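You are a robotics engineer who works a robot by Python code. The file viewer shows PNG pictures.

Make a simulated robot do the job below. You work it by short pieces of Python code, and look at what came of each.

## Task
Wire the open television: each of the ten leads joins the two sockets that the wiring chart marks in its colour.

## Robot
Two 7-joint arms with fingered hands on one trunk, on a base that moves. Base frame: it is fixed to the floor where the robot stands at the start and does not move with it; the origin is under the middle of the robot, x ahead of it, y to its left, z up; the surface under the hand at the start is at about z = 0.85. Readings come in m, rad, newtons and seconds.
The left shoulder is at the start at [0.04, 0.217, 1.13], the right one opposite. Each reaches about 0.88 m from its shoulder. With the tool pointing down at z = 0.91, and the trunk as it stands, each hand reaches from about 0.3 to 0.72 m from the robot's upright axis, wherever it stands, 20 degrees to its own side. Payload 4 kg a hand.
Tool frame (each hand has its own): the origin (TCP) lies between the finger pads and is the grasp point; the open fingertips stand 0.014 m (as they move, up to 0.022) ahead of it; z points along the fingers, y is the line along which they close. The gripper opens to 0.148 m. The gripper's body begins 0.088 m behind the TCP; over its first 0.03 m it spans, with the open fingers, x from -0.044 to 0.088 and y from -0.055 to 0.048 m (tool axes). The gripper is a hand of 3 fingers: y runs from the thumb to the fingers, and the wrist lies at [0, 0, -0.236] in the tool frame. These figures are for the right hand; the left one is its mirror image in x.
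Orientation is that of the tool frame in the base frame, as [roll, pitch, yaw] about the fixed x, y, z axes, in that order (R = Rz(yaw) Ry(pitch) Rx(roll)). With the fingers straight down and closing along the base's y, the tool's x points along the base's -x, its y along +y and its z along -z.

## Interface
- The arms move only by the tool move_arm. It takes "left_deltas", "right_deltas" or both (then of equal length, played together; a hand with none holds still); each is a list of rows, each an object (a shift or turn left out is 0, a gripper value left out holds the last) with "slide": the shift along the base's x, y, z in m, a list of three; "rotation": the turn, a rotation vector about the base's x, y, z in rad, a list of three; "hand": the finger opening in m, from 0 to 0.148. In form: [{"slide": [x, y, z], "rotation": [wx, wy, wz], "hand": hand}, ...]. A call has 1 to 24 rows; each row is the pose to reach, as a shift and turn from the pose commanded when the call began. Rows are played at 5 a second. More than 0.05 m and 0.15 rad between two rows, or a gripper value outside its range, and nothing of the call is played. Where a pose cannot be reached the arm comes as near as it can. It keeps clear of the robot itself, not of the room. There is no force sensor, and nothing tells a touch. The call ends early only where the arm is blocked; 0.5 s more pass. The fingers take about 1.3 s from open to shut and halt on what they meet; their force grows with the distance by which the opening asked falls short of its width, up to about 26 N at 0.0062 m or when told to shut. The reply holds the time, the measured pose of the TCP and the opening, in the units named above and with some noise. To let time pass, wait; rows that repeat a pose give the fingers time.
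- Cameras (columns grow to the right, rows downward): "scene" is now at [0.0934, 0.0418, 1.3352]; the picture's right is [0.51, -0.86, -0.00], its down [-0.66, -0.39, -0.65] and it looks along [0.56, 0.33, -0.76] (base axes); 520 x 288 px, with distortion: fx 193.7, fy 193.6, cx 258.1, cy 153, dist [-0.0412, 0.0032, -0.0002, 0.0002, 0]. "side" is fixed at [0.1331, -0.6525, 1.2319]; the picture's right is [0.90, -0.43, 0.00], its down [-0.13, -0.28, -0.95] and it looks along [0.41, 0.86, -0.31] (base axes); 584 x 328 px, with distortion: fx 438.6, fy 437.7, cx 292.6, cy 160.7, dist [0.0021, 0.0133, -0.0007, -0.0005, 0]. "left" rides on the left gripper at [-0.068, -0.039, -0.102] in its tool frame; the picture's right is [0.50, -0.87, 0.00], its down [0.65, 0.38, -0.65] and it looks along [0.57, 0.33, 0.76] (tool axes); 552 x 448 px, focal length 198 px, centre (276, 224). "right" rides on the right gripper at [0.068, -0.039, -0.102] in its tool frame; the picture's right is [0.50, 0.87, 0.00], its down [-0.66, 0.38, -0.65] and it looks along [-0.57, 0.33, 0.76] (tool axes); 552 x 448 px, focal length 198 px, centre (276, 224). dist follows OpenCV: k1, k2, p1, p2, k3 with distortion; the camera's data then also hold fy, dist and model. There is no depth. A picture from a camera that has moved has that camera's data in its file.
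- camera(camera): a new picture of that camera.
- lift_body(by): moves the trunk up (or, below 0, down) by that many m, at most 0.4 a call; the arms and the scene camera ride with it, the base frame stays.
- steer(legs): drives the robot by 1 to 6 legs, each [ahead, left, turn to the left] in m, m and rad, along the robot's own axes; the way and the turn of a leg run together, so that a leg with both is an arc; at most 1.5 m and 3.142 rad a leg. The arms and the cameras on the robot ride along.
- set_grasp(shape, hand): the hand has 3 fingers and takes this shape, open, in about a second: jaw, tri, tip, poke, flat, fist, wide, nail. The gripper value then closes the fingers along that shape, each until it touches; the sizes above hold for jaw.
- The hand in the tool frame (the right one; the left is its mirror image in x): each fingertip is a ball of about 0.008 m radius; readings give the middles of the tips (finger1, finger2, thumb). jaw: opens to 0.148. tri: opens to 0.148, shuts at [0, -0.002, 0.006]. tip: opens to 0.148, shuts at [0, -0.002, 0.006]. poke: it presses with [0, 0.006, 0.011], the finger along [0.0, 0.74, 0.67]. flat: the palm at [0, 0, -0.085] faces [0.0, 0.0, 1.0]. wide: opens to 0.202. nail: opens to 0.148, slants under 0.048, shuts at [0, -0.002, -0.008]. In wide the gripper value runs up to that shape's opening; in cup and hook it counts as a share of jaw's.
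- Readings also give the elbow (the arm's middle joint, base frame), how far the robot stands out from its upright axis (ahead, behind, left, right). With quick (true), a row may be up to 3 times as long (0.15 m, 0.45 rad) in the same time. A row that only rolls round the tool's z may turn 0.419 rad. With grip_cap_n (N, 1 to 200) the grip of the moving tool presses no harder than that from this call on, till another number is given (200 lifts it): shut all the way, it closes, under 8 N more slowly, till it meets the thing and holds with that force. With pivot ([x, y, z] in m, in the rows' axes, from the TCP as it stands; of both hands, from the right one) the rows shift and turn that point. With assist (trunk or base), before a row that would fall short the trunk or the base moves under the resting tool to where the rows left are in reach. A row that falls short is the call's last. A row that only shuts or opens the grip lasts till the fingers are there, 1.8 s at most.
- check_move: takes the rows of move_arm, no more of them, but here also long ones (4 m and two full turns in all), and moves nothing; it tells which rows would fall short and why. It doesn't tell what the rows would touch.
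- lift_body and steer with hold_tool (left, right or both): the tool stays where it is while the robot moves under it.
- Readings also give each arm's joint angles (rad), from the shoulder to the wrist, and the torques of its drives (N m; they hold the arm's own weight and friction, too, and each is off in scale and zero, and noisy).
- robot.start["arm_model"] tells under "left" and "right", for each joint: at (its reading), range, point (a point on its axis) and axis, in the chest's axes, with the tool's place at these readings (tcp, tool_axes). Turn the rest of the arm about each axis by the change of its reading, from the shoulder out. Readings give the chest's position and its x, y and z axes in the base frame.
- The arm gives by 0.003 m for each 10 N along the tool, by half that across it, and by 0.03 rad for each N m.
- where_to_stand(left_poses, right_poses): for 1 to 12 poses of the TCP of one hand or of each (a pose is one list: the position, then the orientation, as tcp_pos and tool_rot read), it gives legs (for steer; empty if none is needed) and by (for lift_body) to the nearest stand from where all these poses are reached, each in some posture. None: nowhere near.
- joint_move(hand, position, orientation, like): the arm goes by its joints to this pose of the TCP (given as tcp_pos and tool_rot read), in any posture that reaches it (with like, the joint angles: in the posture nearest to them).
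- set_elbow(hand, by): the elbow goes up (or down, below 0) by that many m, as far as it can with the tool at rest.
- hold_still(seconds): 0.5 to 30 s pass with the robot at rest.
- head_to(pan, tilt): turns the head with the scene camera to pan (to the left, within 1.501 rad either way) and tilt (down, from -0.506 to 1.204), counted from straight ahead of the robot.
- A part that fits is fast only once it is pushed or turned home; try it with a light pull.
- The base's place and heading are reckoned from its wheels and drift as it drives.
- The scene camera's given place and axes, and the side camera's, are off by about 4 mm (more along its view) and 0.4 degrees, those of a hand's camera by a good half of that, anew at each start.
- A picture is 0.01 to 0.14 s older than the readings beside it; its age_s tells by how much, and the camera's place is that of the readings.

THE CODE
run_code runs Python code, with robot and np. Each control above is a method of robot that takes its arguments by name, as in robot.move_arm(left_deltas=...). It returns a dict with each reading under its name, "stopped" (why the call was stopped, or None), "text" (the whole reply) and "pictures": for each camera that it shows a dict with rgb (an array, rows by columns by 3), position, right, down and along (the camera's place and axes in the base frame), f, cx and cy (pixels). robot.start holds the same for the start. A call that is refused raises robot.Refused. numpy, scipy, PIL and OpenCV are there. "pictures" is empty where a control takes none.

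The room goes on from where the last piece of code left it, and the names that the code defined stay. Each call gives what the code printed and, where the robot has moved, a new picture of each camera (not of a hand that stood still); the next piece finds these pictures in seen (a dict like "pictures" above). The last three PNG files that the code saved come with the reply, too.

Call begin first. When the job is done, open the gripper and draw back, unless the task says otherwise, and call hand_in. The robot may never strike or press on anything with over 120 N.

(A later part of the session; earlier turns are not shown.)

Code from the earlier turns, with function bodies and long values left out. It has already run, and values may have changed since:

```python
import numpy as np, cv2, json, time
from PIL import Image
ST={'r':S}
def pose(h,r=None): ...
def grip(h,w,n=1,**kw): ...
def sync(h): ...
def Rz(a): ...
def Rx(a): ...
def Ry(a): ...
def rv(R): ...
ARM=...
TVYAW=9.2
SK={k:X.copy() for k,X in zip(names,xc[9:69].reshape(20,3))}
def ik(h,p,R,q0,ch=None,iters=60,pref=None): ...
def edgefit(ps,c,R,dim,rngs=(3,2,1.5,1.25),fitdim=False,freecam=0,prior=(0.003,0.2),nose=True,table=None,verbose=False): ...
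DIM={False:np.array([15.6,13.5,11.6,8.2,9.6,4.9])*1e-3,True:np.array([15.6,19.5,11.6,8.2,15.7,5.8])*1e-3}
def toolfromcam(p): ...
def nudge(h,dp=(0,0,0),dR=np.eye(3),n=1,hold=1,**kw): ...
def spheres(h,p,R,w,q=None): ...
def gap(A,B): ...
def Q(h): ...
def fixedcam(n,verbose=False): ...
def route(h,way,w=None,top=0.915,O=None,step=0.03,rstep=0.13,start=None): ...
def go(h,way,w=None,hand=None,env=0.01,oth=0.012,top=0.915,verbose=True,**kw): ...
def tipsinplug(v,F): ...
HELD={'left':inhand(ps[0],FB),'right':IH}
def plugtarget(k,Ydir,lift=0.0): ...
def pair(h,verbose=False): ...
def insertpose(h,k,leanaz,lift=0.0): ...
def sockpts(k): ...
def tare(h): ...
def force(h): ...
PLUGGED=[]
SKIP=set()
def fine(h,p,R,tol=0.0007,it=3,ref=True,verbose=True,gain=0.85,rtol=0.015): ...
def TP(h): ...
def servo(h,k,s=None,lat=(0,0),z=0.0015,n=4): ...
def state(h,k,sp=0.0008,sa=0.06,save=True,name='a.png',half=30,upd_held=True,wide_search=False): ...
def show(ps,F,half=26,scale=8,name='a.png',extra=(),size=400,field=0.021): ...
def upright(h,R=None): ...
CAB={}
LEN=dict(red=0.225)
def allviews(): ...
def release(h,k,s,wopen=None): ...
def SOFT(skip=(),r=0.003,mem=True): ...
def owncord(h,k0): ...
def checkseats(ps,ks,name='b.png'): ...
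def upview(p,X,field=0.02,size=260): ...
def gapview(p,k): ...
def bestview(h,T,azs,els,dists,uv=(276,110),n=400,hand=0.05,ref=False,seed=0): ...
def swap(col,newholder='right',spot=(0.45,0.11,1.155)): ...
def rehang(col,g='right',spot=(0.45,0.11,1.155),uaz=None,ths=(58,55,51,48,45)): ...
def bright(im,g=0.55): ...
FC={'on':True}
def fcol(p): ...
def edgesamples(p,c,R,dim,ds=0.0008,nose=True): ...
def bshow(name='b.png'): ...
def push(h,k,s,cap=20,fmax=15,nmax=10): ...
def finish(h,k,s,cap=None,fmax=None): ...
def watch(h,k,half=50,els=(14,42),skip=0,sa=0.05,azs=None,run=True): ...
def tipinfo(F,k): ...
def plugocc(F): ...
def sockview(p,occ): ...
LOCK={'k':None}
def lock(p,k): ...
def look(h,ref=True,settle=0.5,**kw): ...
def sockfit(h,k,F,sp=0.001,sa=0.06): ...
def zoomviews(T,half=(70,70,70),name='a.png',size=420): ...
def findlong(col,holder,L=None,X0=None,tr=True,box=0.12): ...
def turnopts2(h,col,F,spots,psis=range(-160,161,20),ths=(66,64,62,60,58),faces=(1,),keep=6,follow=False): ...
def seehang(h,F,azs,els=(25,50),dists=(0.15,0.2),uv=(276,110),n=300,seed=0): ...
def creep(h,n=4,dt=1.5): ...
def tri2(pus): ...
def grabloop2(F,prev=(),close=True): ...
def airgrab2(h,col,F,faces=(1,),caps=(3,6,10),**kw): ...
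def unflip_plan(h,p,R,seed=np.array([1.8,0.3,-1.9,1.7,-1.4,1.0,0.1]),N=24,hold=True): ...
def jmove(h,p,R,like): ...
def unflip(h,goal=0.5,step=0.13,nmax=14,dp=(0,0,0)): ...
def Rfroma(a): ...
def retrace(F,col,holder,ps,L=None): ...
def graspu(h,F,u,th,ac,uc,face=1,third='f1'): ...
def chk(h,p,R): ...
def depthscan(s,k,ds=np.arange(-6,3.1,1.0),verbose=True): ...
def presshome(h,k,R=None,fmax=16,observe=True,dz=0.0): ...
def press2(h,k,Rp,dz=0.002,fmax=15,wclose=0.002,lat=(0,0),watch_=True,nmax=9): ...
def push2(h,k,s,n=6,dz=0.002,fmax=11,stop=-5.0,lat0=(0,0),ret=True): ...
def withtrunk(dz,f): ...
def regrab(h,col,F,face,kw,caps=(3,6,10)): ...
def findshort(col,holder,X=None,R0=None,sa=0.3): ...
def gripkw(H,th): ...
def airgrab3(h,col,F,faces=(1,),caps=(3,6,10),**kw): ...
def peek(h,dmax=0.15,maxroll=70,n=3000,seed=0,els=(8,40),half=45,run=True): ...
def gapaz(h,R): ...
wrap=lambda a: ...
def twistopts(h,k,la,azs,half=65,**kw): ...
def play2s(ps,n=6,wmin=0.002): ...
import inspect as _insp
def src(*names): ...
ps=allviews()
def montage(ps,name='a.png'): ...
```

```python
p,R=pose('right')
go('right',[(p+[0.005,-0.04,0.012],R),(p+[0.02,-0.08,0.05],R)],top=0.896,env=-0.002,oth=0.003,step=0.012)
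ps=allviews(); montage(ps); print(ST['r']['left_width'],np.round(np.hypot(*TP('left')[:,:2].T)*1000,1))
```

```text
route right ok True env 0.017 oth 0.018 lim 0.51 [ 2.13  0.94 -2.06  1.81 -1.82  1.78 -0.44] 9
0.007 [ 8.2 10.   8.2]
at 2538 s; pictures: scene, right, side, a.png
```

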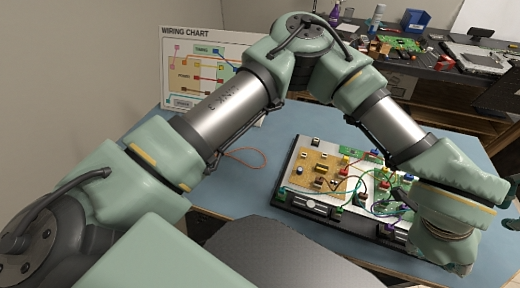

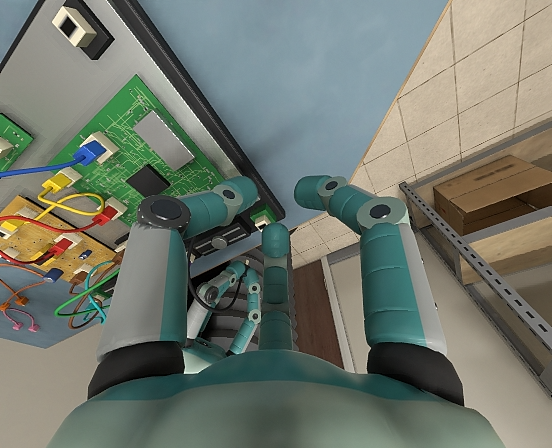

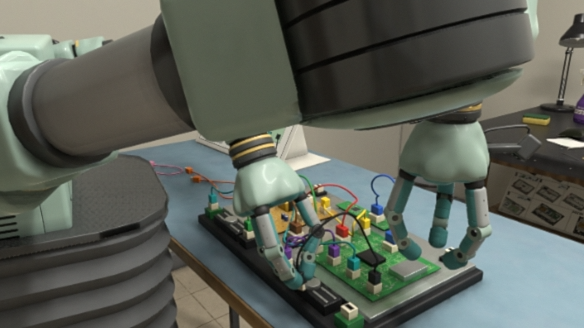

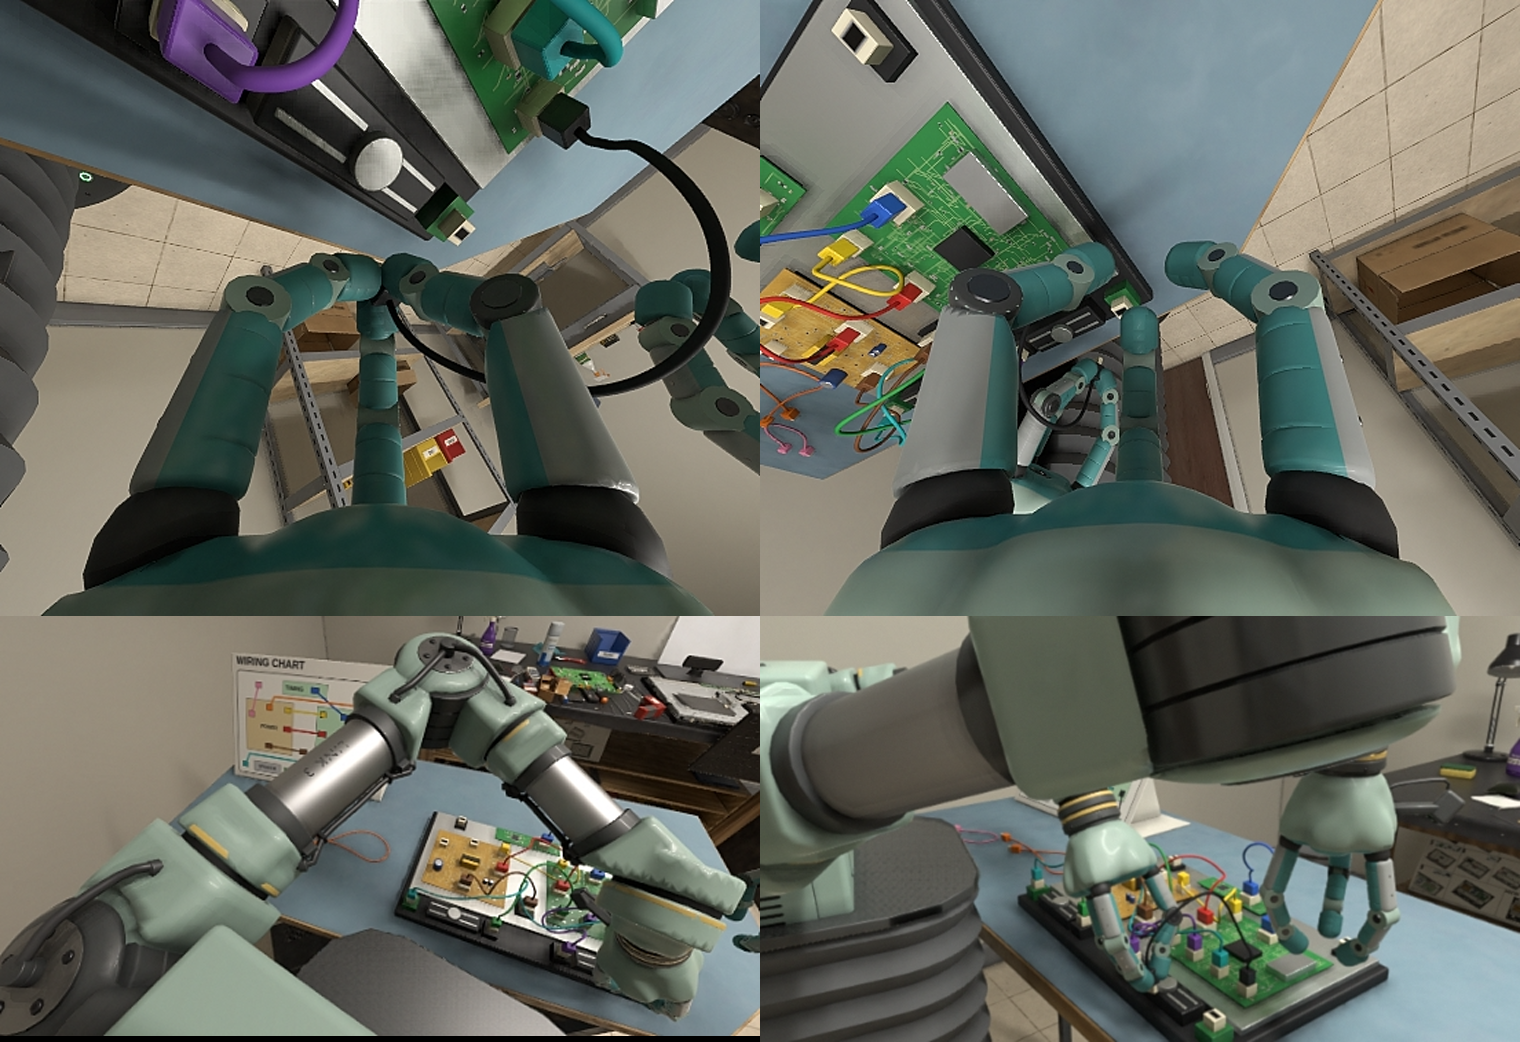

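```python
LOCK['k']=None
p,R=pose('right')
go('right',[(p+[0.02,-0.07,0.02],R)],top=0.9)
pI,RI,yd=insertpose('left','blackB',99)
print(pI,yd,np.degrees(rv(RI@pose('left')[1].T)),HELD['left'][0])
p,R=pose('left')
r=route('left',[(p+[0,0,0.01],R),(pI+[0,0,0.022],RI),(pI+[0,0,0.016],RI)],top=0.896)
print(r['ok'],r['env'],r['oth'],r['lim'],np.round(r['q'],2))
q,e=ik('left',pI,RI,r['q'],iters=50); print(np.round(q,2),e,ARM['left']['lo'],ARM['left']['hi'])
chk('left',pI,RI)
print(gap(spheres('left',pI,RI,TP('left'),q),SOFT()))
```

```text
route right ok True env 0.066 oth 0.116 lim 0.45 [ 2.18  0.98 -2.12  1.62 -1.84  1.86 -0.72] 3
[ 0.3944 -0.2664  0.9107] 1 [ 13.0475   1.9179 -10.9652] [ 0.0044 -0.0025  0.0085]
True 0.016181747554593236 0.07534265329459282 0.09517228024848123 [ 1.85 -0.31 -1.8   1.4  -1.66  1.21  0.98]
[ 1.82 -0.31 -1.82  1.41 -1.68  1.18  0.99] 1.2811729419799804e-06 [-1.1519 -0.4014 -2.5656  0.0349 -2.8623 -2.8623 -3.002 ] [2.9671 2.5656 2.5656 2.5133 2.8623 2.8623 3.002 ]
every row is in reach
left fingertips at the last pose, as now bent (base frame): [[0.394, -0.259, 0.905], [0.386, -0.271, 0.906], [0.402, -0.27, 0.907]]
0.046913773469510686
at 2539 s; pictures: scene, right, side
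```

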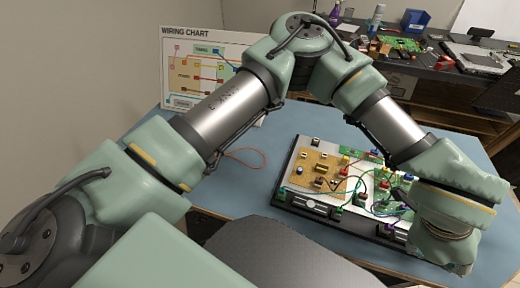

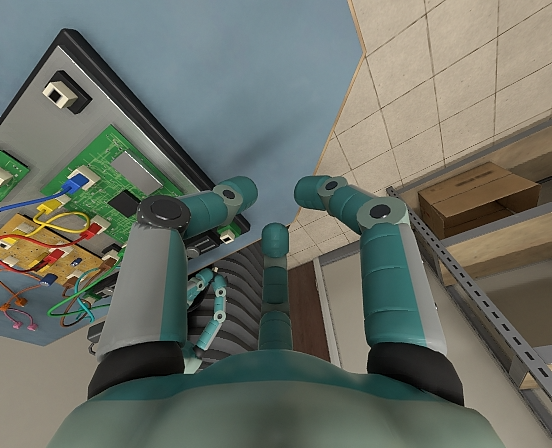

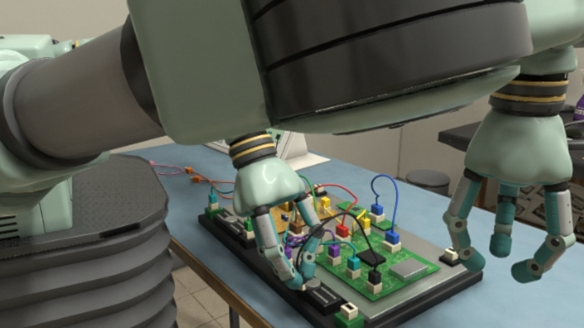

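```python
p,R=pose('left')
go('left',[(p+[0,0,0.01],R),(pI+[0,0,0.022],RI),(pI+[0,0,0.018],RI)],top=0.896,step=0.015)
print(ST['r']['left_width'],np.round(np.hypot(*TP('left')[:,:2].T)*1000,1))
owncord('left','blackA')
```

```text
route left ok True env 0.018 oth 0.075 lim 0.10 [ 1.84 -0.3  -1.78  1.4  -1.67  1.22  0.97] 7
0.007 [ 8.2 10.   8.2]
own cord 0.38 [[0.439, -0.238, 0.906], [0.37, -0.219, 0.885], [0.347, -0.215, 0.913], [0.362, -0.235, 0.943], [0.384, -0.262, 0.945], [0.395, -0.274, 0.932]]
at 2542 s; pictures: scene, left, side, c.png
```

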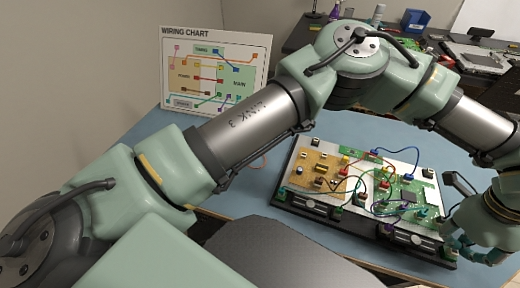

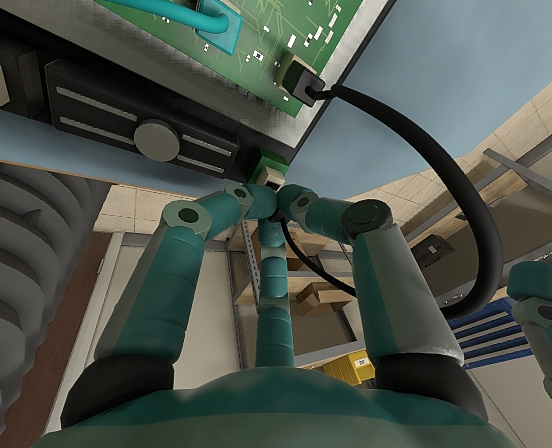

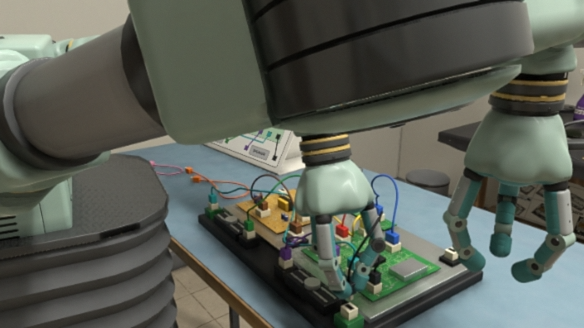

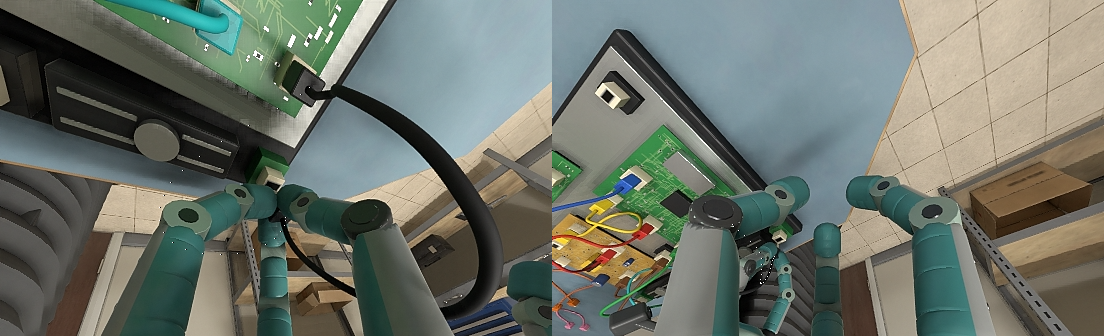

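```python
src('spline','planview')
C=np.array([SK['blackA']+[0,0,0.016],[0.458,-0.245,0.94],[0.455,-0.255,0.98],[0.43,-0.275,1.0],[0.405,-0.28,0.975],[0.396,-0.275,0.935]])
t=np.linspace(0,1,48); Cc=np.stack([np.interp(t,np.linspace(0,1,6),C[:,i]) for i in range(3)],1)
ST['own']=np.c_[Cc[:-6:2],np.full(len(Cc[:-6:2]),0.012)]
LOCK['k']='blackB'
s=watch('left','blackB',run=False)
```

```text
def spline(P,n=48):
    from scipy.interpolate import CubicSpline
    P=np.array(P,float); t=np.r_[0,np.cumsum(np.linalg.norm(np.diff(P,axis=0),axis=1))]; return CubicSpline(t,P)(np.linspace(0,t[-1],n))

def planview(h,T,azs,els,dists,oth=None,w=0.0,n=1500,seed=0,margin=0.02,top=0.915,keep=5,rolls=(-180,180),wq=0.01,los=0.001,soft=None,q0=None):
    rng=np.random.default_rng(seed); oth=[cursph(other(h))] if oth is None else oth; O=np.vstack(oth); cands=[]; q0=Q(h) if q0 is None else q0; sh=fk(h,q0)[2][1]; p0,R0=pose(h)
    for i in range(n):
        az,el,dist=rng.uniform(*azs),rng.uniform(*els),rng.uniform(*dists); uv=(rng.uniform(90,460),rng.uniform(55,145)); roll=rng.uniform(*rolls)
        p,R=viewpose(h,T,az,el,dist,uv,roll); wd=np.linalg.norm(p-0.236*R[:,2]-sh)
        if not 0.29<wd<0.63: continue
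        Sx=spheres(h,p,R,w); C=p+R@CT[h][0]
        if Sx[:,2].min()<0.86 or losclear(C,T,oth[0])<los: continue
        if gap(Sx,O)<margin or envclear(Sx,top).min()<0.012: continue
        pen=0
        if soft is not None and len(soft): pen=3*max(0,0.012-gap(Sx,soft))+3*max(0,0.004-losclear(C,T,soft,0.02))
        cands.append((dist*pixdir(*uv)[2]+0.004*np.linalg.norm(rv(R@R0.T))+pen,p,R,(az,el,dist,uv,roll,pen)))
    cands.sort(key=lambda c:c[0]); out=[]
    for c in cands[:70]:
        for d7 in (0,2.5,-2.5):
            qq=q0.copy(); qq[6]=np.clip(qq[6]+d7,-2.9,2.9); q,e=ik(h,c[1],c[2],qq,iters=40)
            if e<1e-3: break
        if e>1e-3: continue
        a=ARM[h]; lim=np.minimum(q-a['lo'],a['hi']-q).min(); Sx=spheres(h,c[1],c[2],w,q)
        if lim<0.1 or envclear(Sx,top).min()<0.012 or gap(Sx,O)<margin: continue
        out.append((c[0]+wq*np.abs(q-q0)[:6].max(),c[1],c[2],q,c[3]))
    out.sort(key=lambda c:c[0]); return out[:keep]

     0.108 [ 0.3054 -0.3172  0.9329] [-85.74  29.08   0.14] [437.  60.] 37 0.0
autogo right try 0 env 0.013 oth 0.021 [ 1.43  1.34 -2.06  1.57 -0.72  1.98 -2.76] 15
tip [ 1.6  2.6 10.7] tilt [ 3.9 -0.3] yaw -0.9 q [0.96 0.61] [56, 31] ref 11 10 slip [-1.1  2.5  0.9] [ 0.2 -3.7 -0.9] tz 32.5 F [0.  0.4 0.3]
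at 2546 s; pictures: scene, right, side, a.png
```

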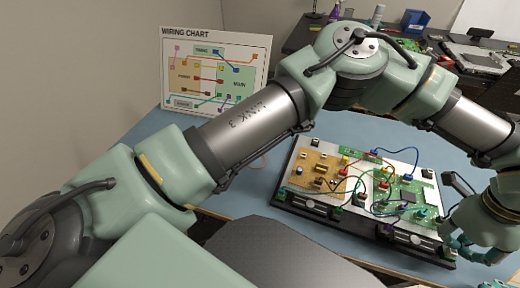

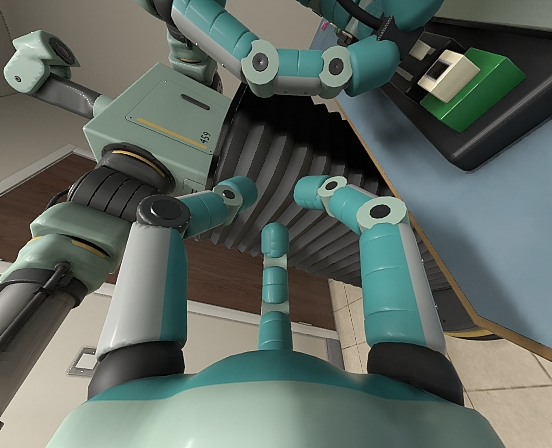

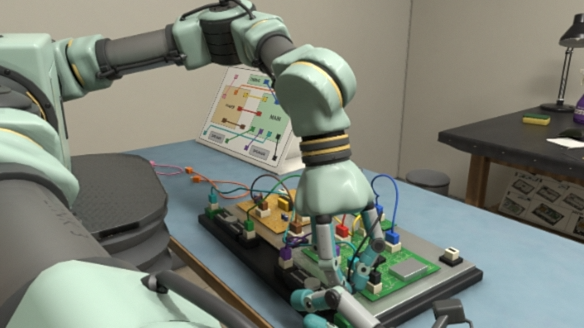

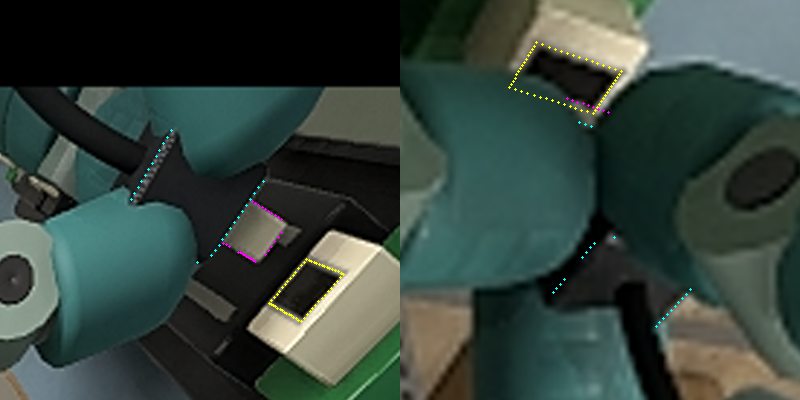

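```python
G=depthscan(s,'blackB',ds=np.arange(-5,5.1,1.0))
show([s['o'],s['v']],G,26,12,'a.png',extra=[(sockpts('blackB'),(255,255,0))]); print(tipsinplug(s['v'],G))
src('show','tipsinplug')
```

```text
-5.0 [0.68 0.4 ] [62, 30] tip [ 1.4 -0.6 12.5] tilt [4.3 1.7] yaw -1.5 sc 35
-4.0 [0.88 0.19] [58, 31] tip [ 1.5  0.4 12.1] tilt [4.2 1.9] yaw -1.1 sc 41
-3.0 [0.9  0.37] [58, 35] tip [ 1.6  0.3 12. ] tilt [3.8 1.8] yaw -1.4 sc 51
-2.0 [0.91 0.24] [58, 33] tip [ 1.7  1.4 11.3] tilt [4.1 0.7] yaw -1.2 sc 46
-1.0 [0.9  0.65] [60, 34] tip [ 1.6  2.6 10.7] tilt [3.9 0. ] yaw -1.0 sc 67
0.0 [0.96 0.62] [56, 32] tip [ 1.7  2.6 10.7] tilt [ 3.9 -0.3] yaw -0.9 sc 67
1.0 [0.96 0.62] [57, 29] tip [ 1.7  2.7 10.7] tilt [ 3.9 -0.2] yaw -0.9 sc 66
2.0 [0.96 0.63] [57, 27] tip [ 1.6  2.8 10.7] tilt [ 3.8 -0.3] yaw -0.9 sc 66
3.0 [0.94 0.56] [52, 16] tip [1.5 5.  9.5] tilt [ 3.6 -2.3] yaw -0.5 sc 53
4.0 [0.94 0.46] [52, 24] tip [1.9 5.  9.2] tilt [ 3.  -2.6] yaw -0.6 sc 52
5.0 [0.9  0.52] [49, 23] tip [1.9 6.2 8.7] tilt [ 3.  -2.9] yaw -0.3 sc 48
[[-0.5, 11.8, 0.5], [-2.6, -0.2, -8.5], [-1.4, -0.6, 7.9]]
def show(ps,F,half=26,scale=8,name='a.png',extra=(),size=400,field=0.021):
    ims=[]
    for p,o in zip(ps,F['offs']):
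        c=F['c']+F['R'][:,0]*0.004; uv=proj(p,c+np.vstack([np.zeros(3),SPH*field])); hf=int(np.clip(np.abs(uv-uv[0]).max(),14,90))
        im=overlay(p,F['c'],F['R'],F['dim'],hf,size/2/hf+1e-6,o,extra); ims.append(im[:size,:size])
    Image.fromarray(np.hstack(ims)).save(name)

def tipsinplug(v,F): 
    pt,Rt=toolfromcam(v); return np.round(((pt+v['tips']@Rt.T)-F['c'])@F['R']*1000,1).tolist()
at 2546 s; pictures: a.png
```

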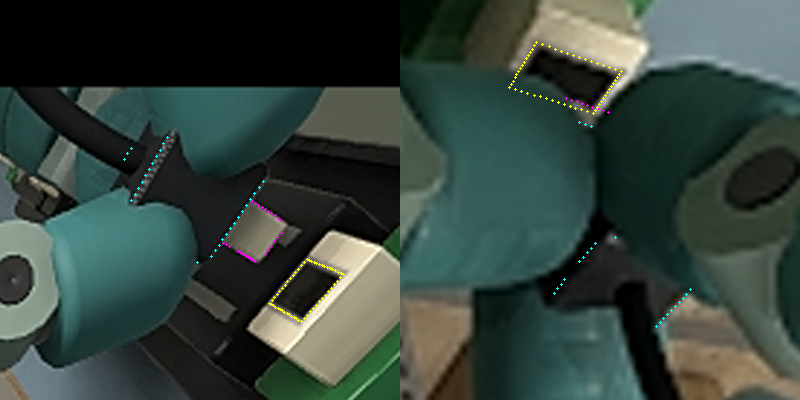

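```python
s=servo('left','blackB',s)
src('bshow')
Image.fromarray(np.hstack([upview(s['o'],SK['blackB']+[0,0,0.008],0.02,420),upview(fixedcam('side'),SK['blackB']+[0,0,0.008],0.03,420)])).save('a.png')
```

```text
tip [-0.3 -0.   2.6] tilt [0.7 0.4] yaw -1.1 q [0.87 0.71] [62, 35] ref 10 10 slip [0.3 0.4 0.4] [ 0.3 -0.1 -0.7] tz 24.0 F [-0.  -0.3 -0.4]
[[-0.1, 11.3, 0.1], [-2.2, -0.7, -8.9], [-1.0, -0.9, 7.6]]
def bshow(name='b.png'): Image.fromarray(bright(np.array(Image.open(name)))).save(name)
at 2547 s; pictures: scene, left, side, b.png, a.png
```

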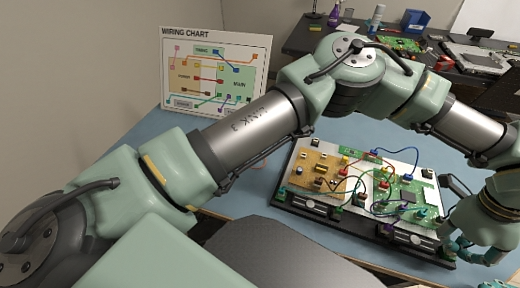

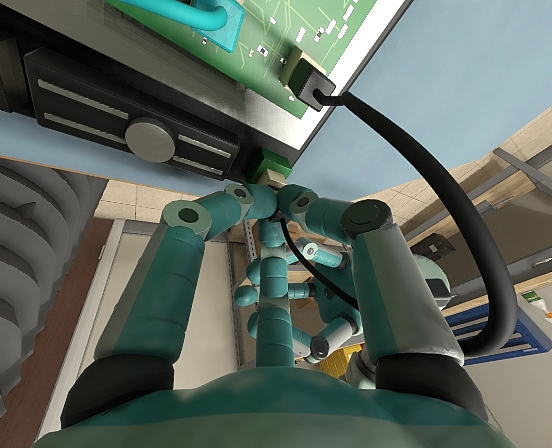

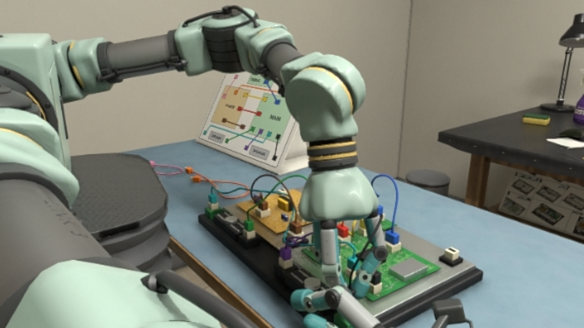

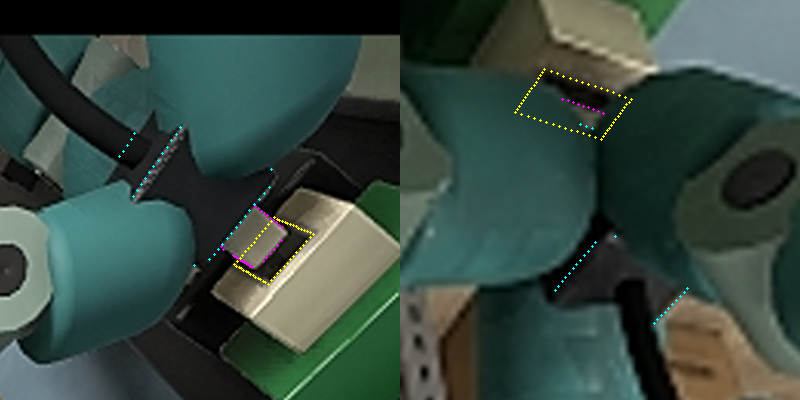

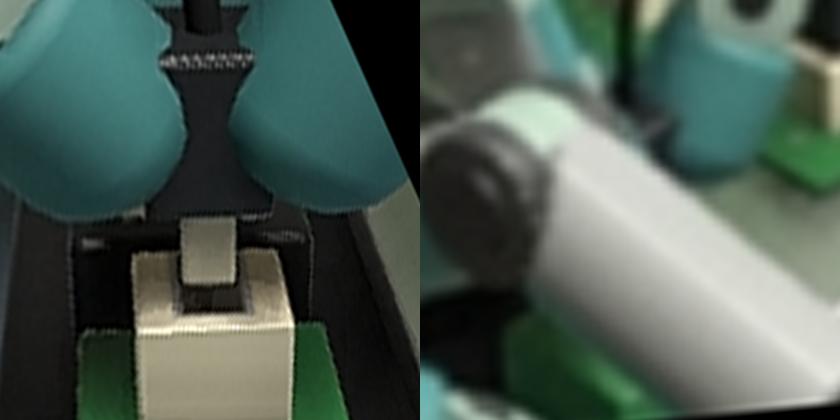

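```python
tare('left')
s=push2('left','blackB',s,n=7,stop=-7.0,fmax=11)
```

```text
tip [0.7 0.2 0.6] tilt [0.4 0.6] yaw -1.5 q [0.82 0.71] [45, 35] ref 10 10 slip [0.  0.  0.1] [ 0.1  0.4 -0.4] tz 21.9 F [0.4 0.2 0.1]
tip [-0.   0.1 -0.5] tilt [1.2 0.3] yaw -2.3 q [0.87 0.74] [47, 19] ref 10 10 slip [-0.  -0.3  0.1] [-0.1 -0.7 -0.8] tz 20.8 F [1.  0.5 1.6]
tip [ 0.4  0.1 -1.8] tilt [1.7 1.2] yaw -3.5 q [0.73 0.7 ] [48, 27] ref 10 10 slip [ 0.4 -0.2  0.4] [ 1.  -0.4 -1.3] tz 19.1 F [0.6 1.1 4. ]
tip [ 0.4  0.1 -2.3] tilt [2.  1.3] yaw -4.0 q [0.8  0.72] [46, 25] ref 10 10 slip [-0.   0.5  0.5] [ 0.2 -0.3 -0.4] tz 18.1 F [0.1 1.2 5.4]
tip [ 0.3  0.1 -2.9] tilt [2.4 0.9] yaw -2.8 q [0.78 0.72] [45, 25] ref 10 10 slip [-0.2 -0.8  0.2] [-0.3 -0.5  1.2] tz 17.3 F [0.3 0.6 5.8]
tip [ 0.3  0.1 -3.6] tilt [0.6 0.5] yaw -3.6 q [0.89 0.86] [38, 29] ref 10 10 slip [ 0.1 -0.6  1.2] [-0.5  0.5 -0.7] tz 15.4 F [1.4 1.1 6.7]
tip [ 0.  -0.1 -4.1] tilt [-0.8  1.2] yaw -2.1 q [0.89 0.84] [38, 31] ref 10 10 slip [ 0.  -0.3  0.7] [0.6 1.5 1.5] tz 14.2 F [1.2 2.9 9.2]
[[1.2, 10.7, 0.2], [0.8, 0.8, -8.6], [2.0, 0.9, 7.5]]
at 2557 s; pictures: scene, left, side, a.png
```

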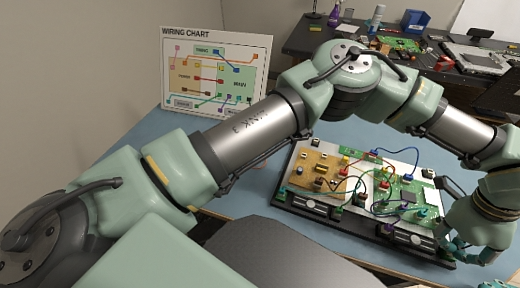

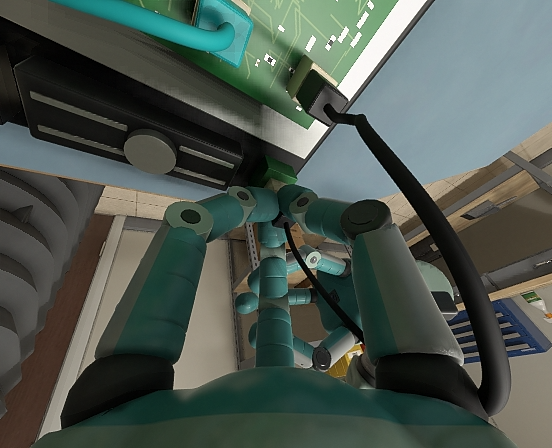

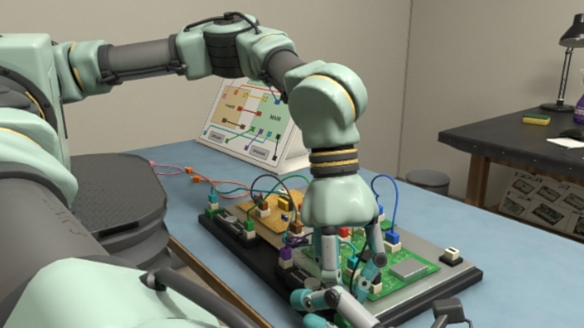

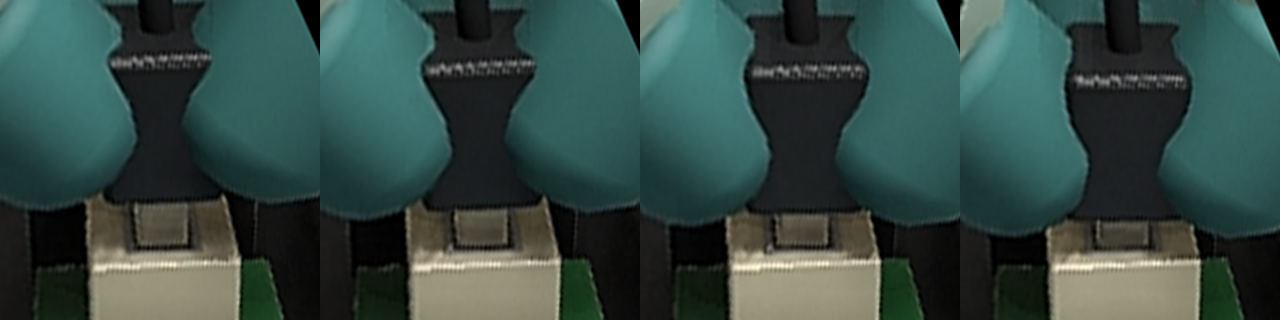

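```python
F=release('left','blackB',s)
o=look('right',settle=0)
Image.fromarray(upview(o,SK['blackB']+[0,0,0.012],0.025,500)).save('b.png')
Rp=upright('left'); pp=SK['blackB']+[0,0,0.035]
for z in (0.002,-0.008,-0.02):
    q,e=ik('left',pp+[0,0,z],Rp,Q('left'),iters=60); print(np.round(q,2),e)
chk('left',pp+[0,0,-0.015],Rp)
```

```text
unload F [ 3.2  1.1 -1.3]
blackB tip [ 0.69 -4.53 -6.62] tilt [ 0.8 -9.2] q [0.38 0.27] ref [10, 10]
[ 1.85 -0.3  -1.77  1.34 -1.63  1.44  0.82] 0.05337348316163202
[ 1.84 -0.3  -1.78  1.34 -1.63  1.42  0.83] 0.054109179551904515
[ 1.82 -0.3  -1.8   1.35 -1.63  1.39  0.84] 0.05508950259026511
ad; no clear posture reaches the last pose from here; it does with the base -0.071 m ahead and -0.071 to the left; it does with the tool turned by [-0.244, -0.105, 0.0] rad about the base axes; with assist the robot looks for a place from which the rows are in reach)
left fingertips at the last pose, as now bent (base frame): [[0.391, -0.253, 0.911], [0.378, -0.289, 0.911], [0.415, -0.281, 0.911]]
at 2564 s; pictures: scene, left, side, a.png, b.png
```

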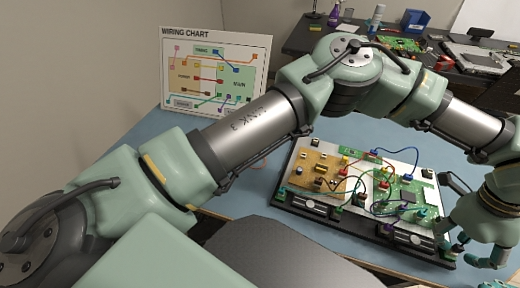

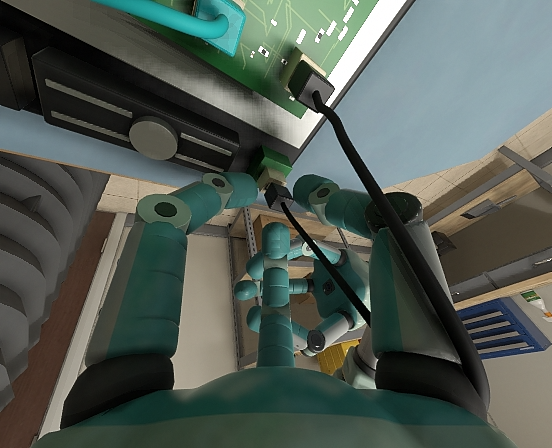

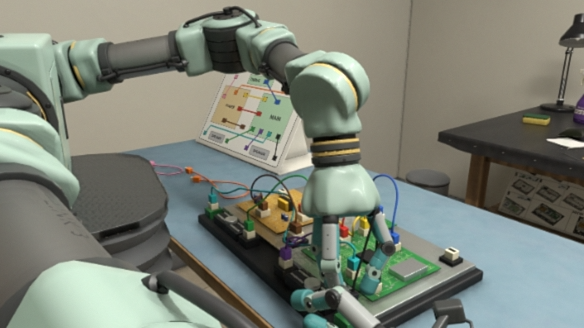

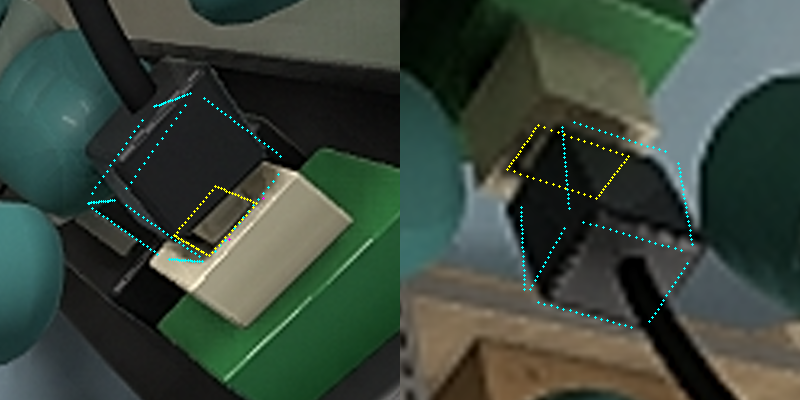

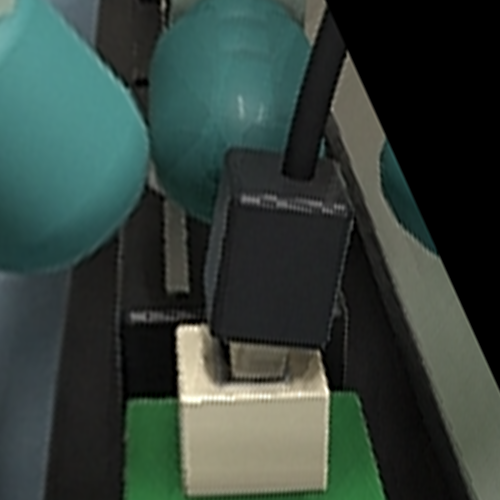

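```python
v,o,pt,Rt=pair('left')
c0,R0=plugtarget('blackB',1,0)
best=None
for ty in (-7,0,7):
  for tx in (-4,0,4):
    dR=Rz(TVYAW)@Ry(ty)@Rx(tx)@Rz(TVYAW).T; piv=SK['blackB']+[0,0,-0.002]
    c=piv+dR@(c0+[0,0,0.004]-piv); v['clipz']=o['clipz']=0.8966
    G=edgefit([o,v],c,dR@R0,DIM[False],rngs=(3,2,1.5,1.25),freecam=0.0003,prior=(0.001,0.05)); N=np.array(G['n']); sc=(G['q']*N).sum()-0.5*((1-G['q'])*N).sum()
    tip=Rz(TVYAW).T@(G['c']+G['R'][:,0]*0.016-SK['blackB'])*1000; a=Rz(TVYAW).T@G['R']
    print(ty,tx,np.round(G['q'],2),G['n'],np.round(tip,1),np.round(np.degrees(a[:2,0]),1),round(sc))
    if best is None or sc>best[0]: best=(sc,G)
G=best[1]; show([o,v],G); print(tipsinplug(v,G)); print((pt+v['tips']@Rt.T-SK['blackB'])*1000, np.degrees(np.arccos(-Rt[2,2])))
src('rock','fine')
```

```text
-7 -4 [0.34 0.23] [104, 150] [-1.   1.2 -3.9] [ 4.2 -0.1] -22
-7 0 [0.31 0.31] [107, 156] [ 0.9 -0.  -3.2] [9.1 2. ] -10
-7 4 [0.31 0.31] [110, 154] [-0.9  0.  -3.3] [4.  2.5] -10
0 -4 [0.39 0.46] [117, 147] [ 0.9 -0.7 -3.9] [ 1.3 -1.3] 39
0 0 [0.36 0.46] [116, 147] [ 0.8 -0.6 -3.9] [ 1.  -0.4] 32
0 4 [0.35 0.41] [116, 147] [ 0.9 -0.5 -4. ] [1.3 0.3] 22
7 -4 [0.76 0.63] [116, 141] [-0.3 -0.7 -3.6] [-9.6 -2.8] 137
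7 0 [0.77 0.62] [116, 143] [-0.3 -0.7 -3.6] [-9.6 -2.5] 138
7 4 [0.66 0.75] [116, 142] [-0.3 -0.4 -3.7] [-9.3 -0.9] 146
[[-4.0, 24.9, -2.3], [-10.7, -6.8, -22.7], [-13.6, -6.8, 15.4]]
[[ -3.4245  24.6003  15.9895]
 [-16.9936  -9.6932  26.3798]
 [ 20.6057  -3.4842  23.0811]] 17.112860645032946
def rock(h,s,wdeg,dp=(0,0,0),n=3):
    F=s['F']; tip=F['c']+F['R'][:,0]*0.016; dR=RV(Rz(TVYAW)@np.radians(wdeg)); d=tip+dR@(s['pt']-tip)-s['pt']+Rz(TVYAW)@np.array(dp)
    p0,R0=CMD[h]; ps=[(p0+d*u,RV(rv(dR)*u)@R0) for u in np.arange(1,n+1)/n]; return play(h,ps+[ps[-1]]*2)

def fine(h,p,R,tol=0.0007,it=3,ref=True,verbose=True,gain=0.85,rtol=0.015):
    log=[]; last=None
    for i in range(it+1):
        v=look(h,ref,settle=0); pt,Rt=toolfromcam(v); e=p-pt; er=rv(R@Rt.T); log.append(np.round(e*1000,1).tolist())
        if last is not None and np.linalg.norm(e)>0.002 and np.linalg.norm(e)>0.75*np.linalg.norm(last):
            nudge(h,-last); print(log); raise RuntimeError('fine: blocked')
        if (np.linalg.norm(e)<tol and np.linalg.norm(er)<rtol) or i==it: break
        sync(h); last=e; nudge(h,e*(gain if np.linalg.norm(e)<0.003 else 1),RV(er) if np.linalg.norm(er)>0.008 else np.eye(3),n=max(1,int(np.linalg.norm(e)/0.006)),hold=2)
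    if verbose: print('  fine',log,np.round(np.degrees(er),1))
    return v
at 2564 s; pictures: scene, side, a.png
```

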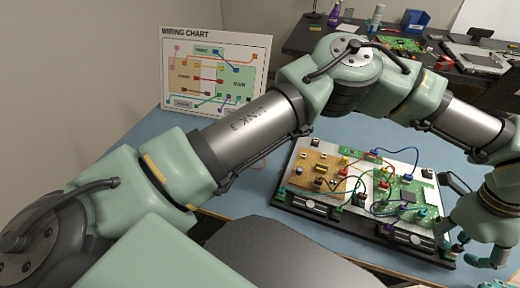

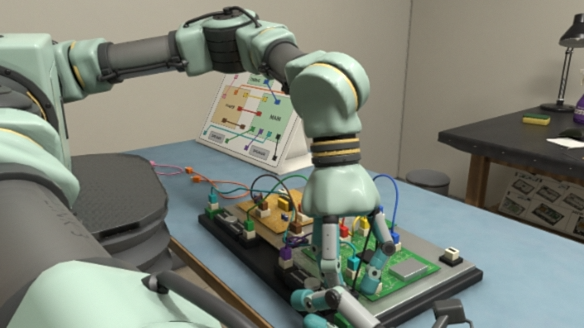

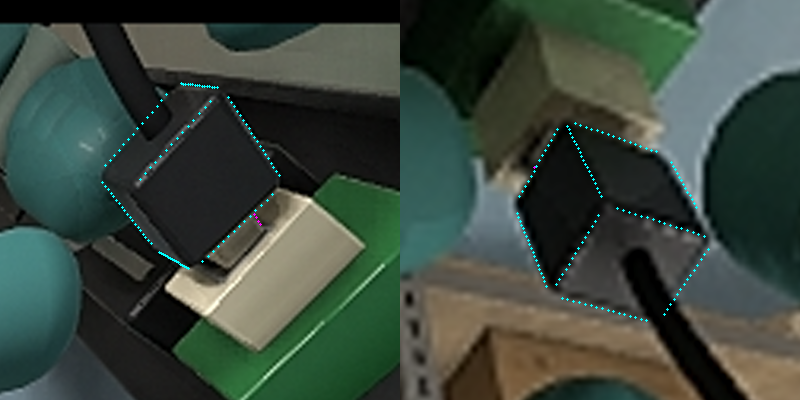

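```python
print('tz',(pt[2]-0.896)*1000,(pt-s['pt'])*1000)
goal=s['pt'].copy(); goal[2]=0.896+0.0215; goal[:2]+=[-0.0003,-0.0003]
sync('left'); nudge('left',goal-pt,n=3,hold=2)
v=fine('left',goal,s['Rt'],it=1,tol=0.0008)
tare('left'); grip('left',0.0,grip_cap_n=12)
v,o,pt,Rt=pair('left')
c,R=plugtarget('blackB',1,0.0043); HELD['left']=(Rt.T@(c-pt),Rt.T@R)
s=state('left','blackB',sp=0.001,sa=0.06,wide_search=True); print(tipsinplug(s['v'],s['F']),ST['r']['left_width'])
Image.fromarray(upview(s['o'],SK['blackB']+[0,0,0.012],0.025,500)).save('b.png')
```

```text
tz 27.46183333889729 [ 0.6543 -0.0917 13.2229]
  fine [[-0.2, -0.0, -1.5], [0.7, -0.1, 0.2]] [-0.3 -0.  -0.1]
tip [-0.2 -0.9 -0.6] tilt [-2.2 -0.9] yaw 0.9 q [0.91 0.63] [68, 57] ref 10 10 slip [ 0.4 -1.   2.5] [-1.2  2.1  0.8] tz 22.1 F [ 0.2 -0.5 -1. ]
[[-0.3, 12.1, -1.2], [-3.4, -0.4, -10.8], [-4.1, -3.0, 11.9]] 0.0133
at 2570 s; pictures: scene, left, side, a.png, b.png
```

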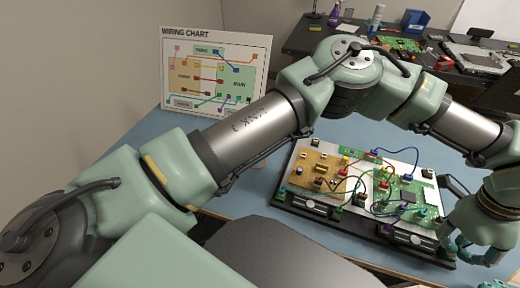

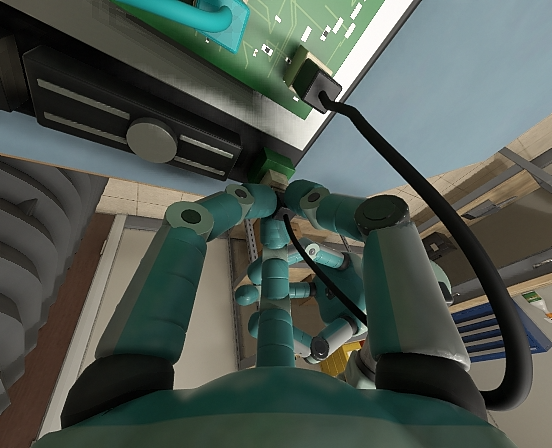

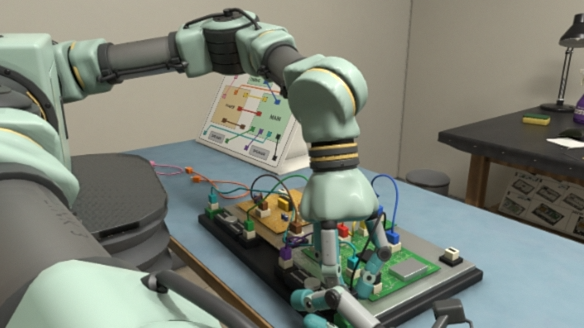

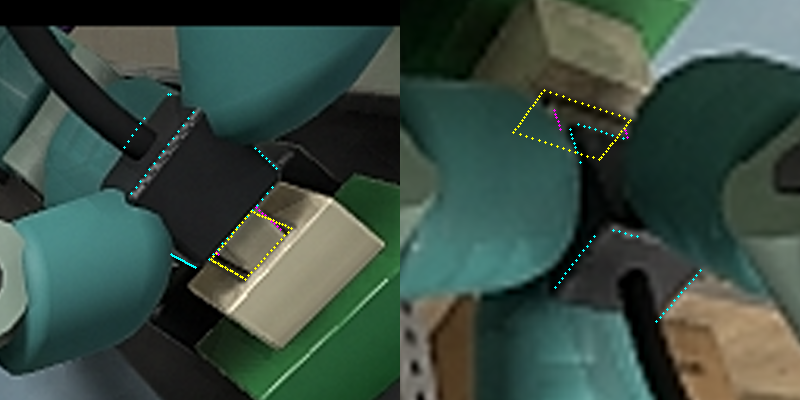

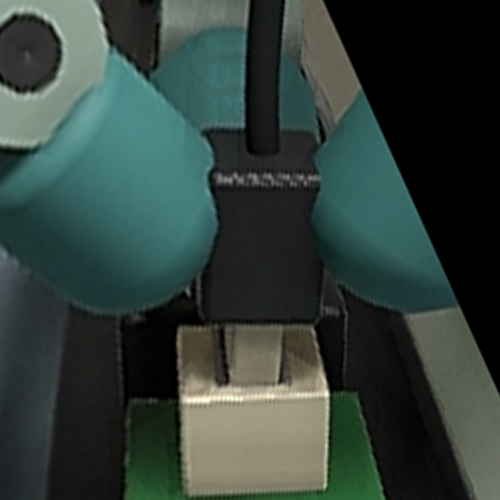

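```python
tare('left')
s=push2('left','blackB',s,n=6,stop=-7.0,fmax=10,lat0=(0,0.0004)); print(ST['r']['left_width'])
```

```text
tip [-0.1 -0.6 -1.2] tilt [-1.3 -1. ] yaw 1.7 q [0.86 0.58] [65, 60] ref 10 10 slip [ 0.1 -0.1  0.8] [ 0.1 -0.8  0.8] tz 20.7 F [0.8 0.6 2.8]
tip [ 0.3 -0.9 -1.5] tilt [-1.4 -1.7] yaw 0.8 q [0.82 0.73] [60, 62] ref 10 10 slip [ 0.2 -1.2 -0.7] [-0.7 -0.1 -0.9] tz 21.1 F [0.7 0.5 3.7]
tip [ 0.1 -0.2 -2.5] tilt [-1.7  0.3] yaw -0.4 q [0.62 0.79] [65, 72] ref 10 10 slip [0.4 1.  1.1] [ 2.   0.6 -1.2] tz 19.0 F [0.3 2.  6.6]
tip [-0.2  0.4 -3.5] tilt [-3.1  0.9] yaw 2.2 q [0.61 0.83] [54, 52] ref 10 10 slip [-0.8 -0.5  0. ] [0.5 1.4 2.7] tz 18.0 F [0.4 1.5 7.8]
tip [-0.2  1.7 -5.3] tilt [-0.4  4. ] yaw 2.2 q [0.83 0.75] [46, 51] ref 10 10 slip [0.3 1.2 0.7] [ 3.4 -0.6 -0.1] tz 15.4 F [0.2 2.6 8.1]
tip [-0.2  0.5 -8.1] tilt [ 0.6 -0.7] yaw 3.1 q [0.69 0.76] [26, 45] ref 10 10 slip [-0.3 -0.9 -0.8] [-2.7 -1.3  0.9] tz 13.3 F [-0.4  1.4  6.7]
[[1.2, 11.8, -0.8], [-2.9, -0.7, -11.9], [-3.0, -2.4, 11.4]]
0.0138
at 2578 s; pictures: scene, left, side, a.png
```

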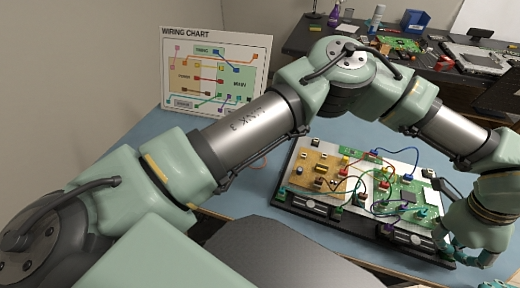

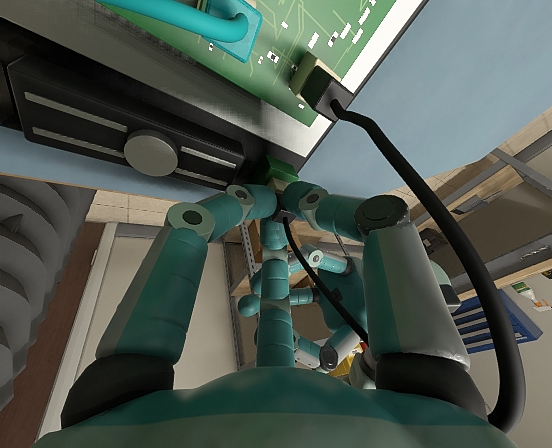

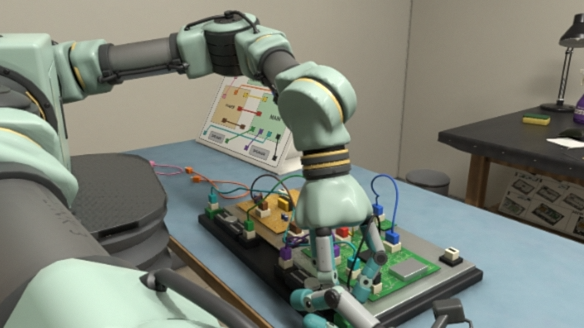

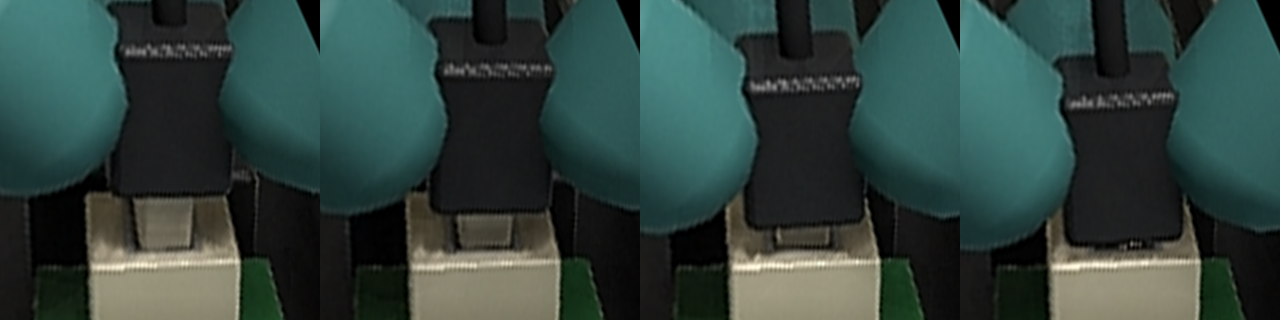

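```python
ims=[]
for i in range(4):
    nudge('left',[0,0,-0.0018],n=2,hold=2); v=look('left',settle=0); o=look('right',settle=0); Fz=force('left')
    print(np.round(Fz,1),round((toolfromcam(v)[0][2]-0.896)*1000,1),ST['r']['left_width']); ims.append(upview(o,SK['blackB']+[0,0,0.007],0.016,360))
    if Fz[2]>12: break
Image.fromarray(np.hstack(ims)).save('a.png'); s['force']=Fz
```

```text
[-0.1  3.1 10.5] 12.4 0.0141
[-0.1  2.  10.7] 11.4 0.0145
[ 0.4  1.2 11.4] 10.9 0.0145
[-0.1  3.1 14.2] 11.1 0.0146
at 2582 s; pictures: scene, side, a.png
```

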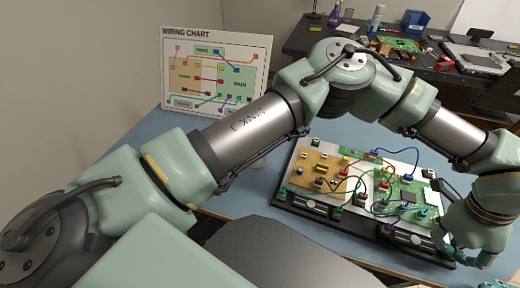

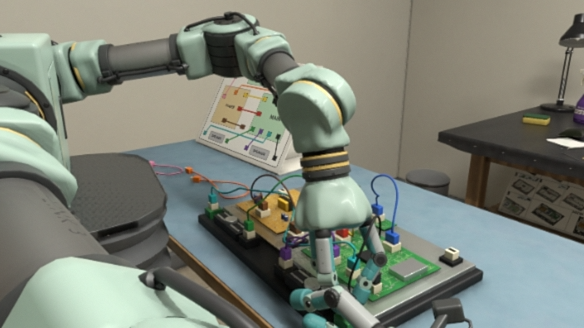

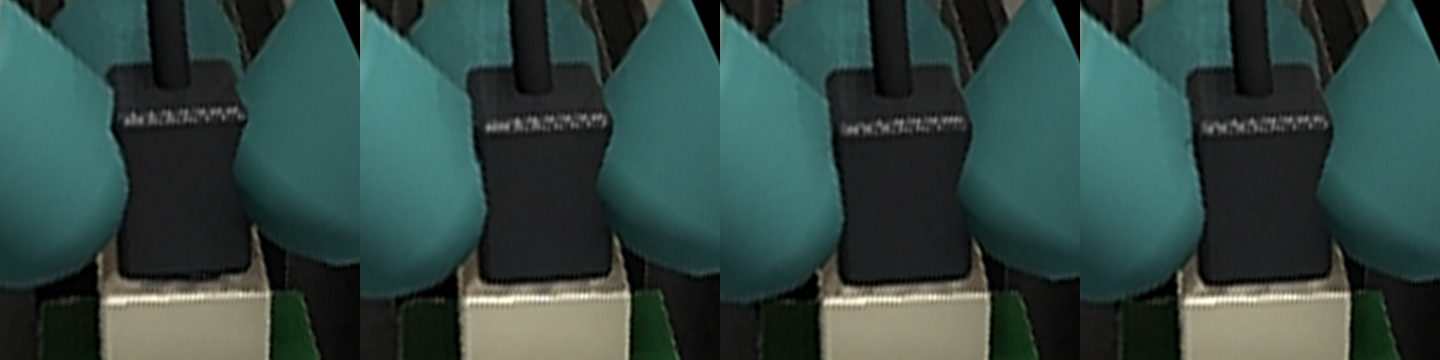

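```python
F=release('left','blackB',s,wopen=0.022)
ps=allviews(); montage(ps,'c.png')
Image.fromarray(upview(ps[1],SK['blackB']+[0,0,0.008],0.02,500)).save('b.png')
```

```text
unload F [ 7.2  4.6  2.6  1.5 -1.8]
blackB tip [-0.17 -0.7  -8.39] tilt [ 0.3 -0.3] q [0.59 0.63] ref [10, 10]
at 2591 s; pictures: scene, left, side, a.png, c.png, b.png
```

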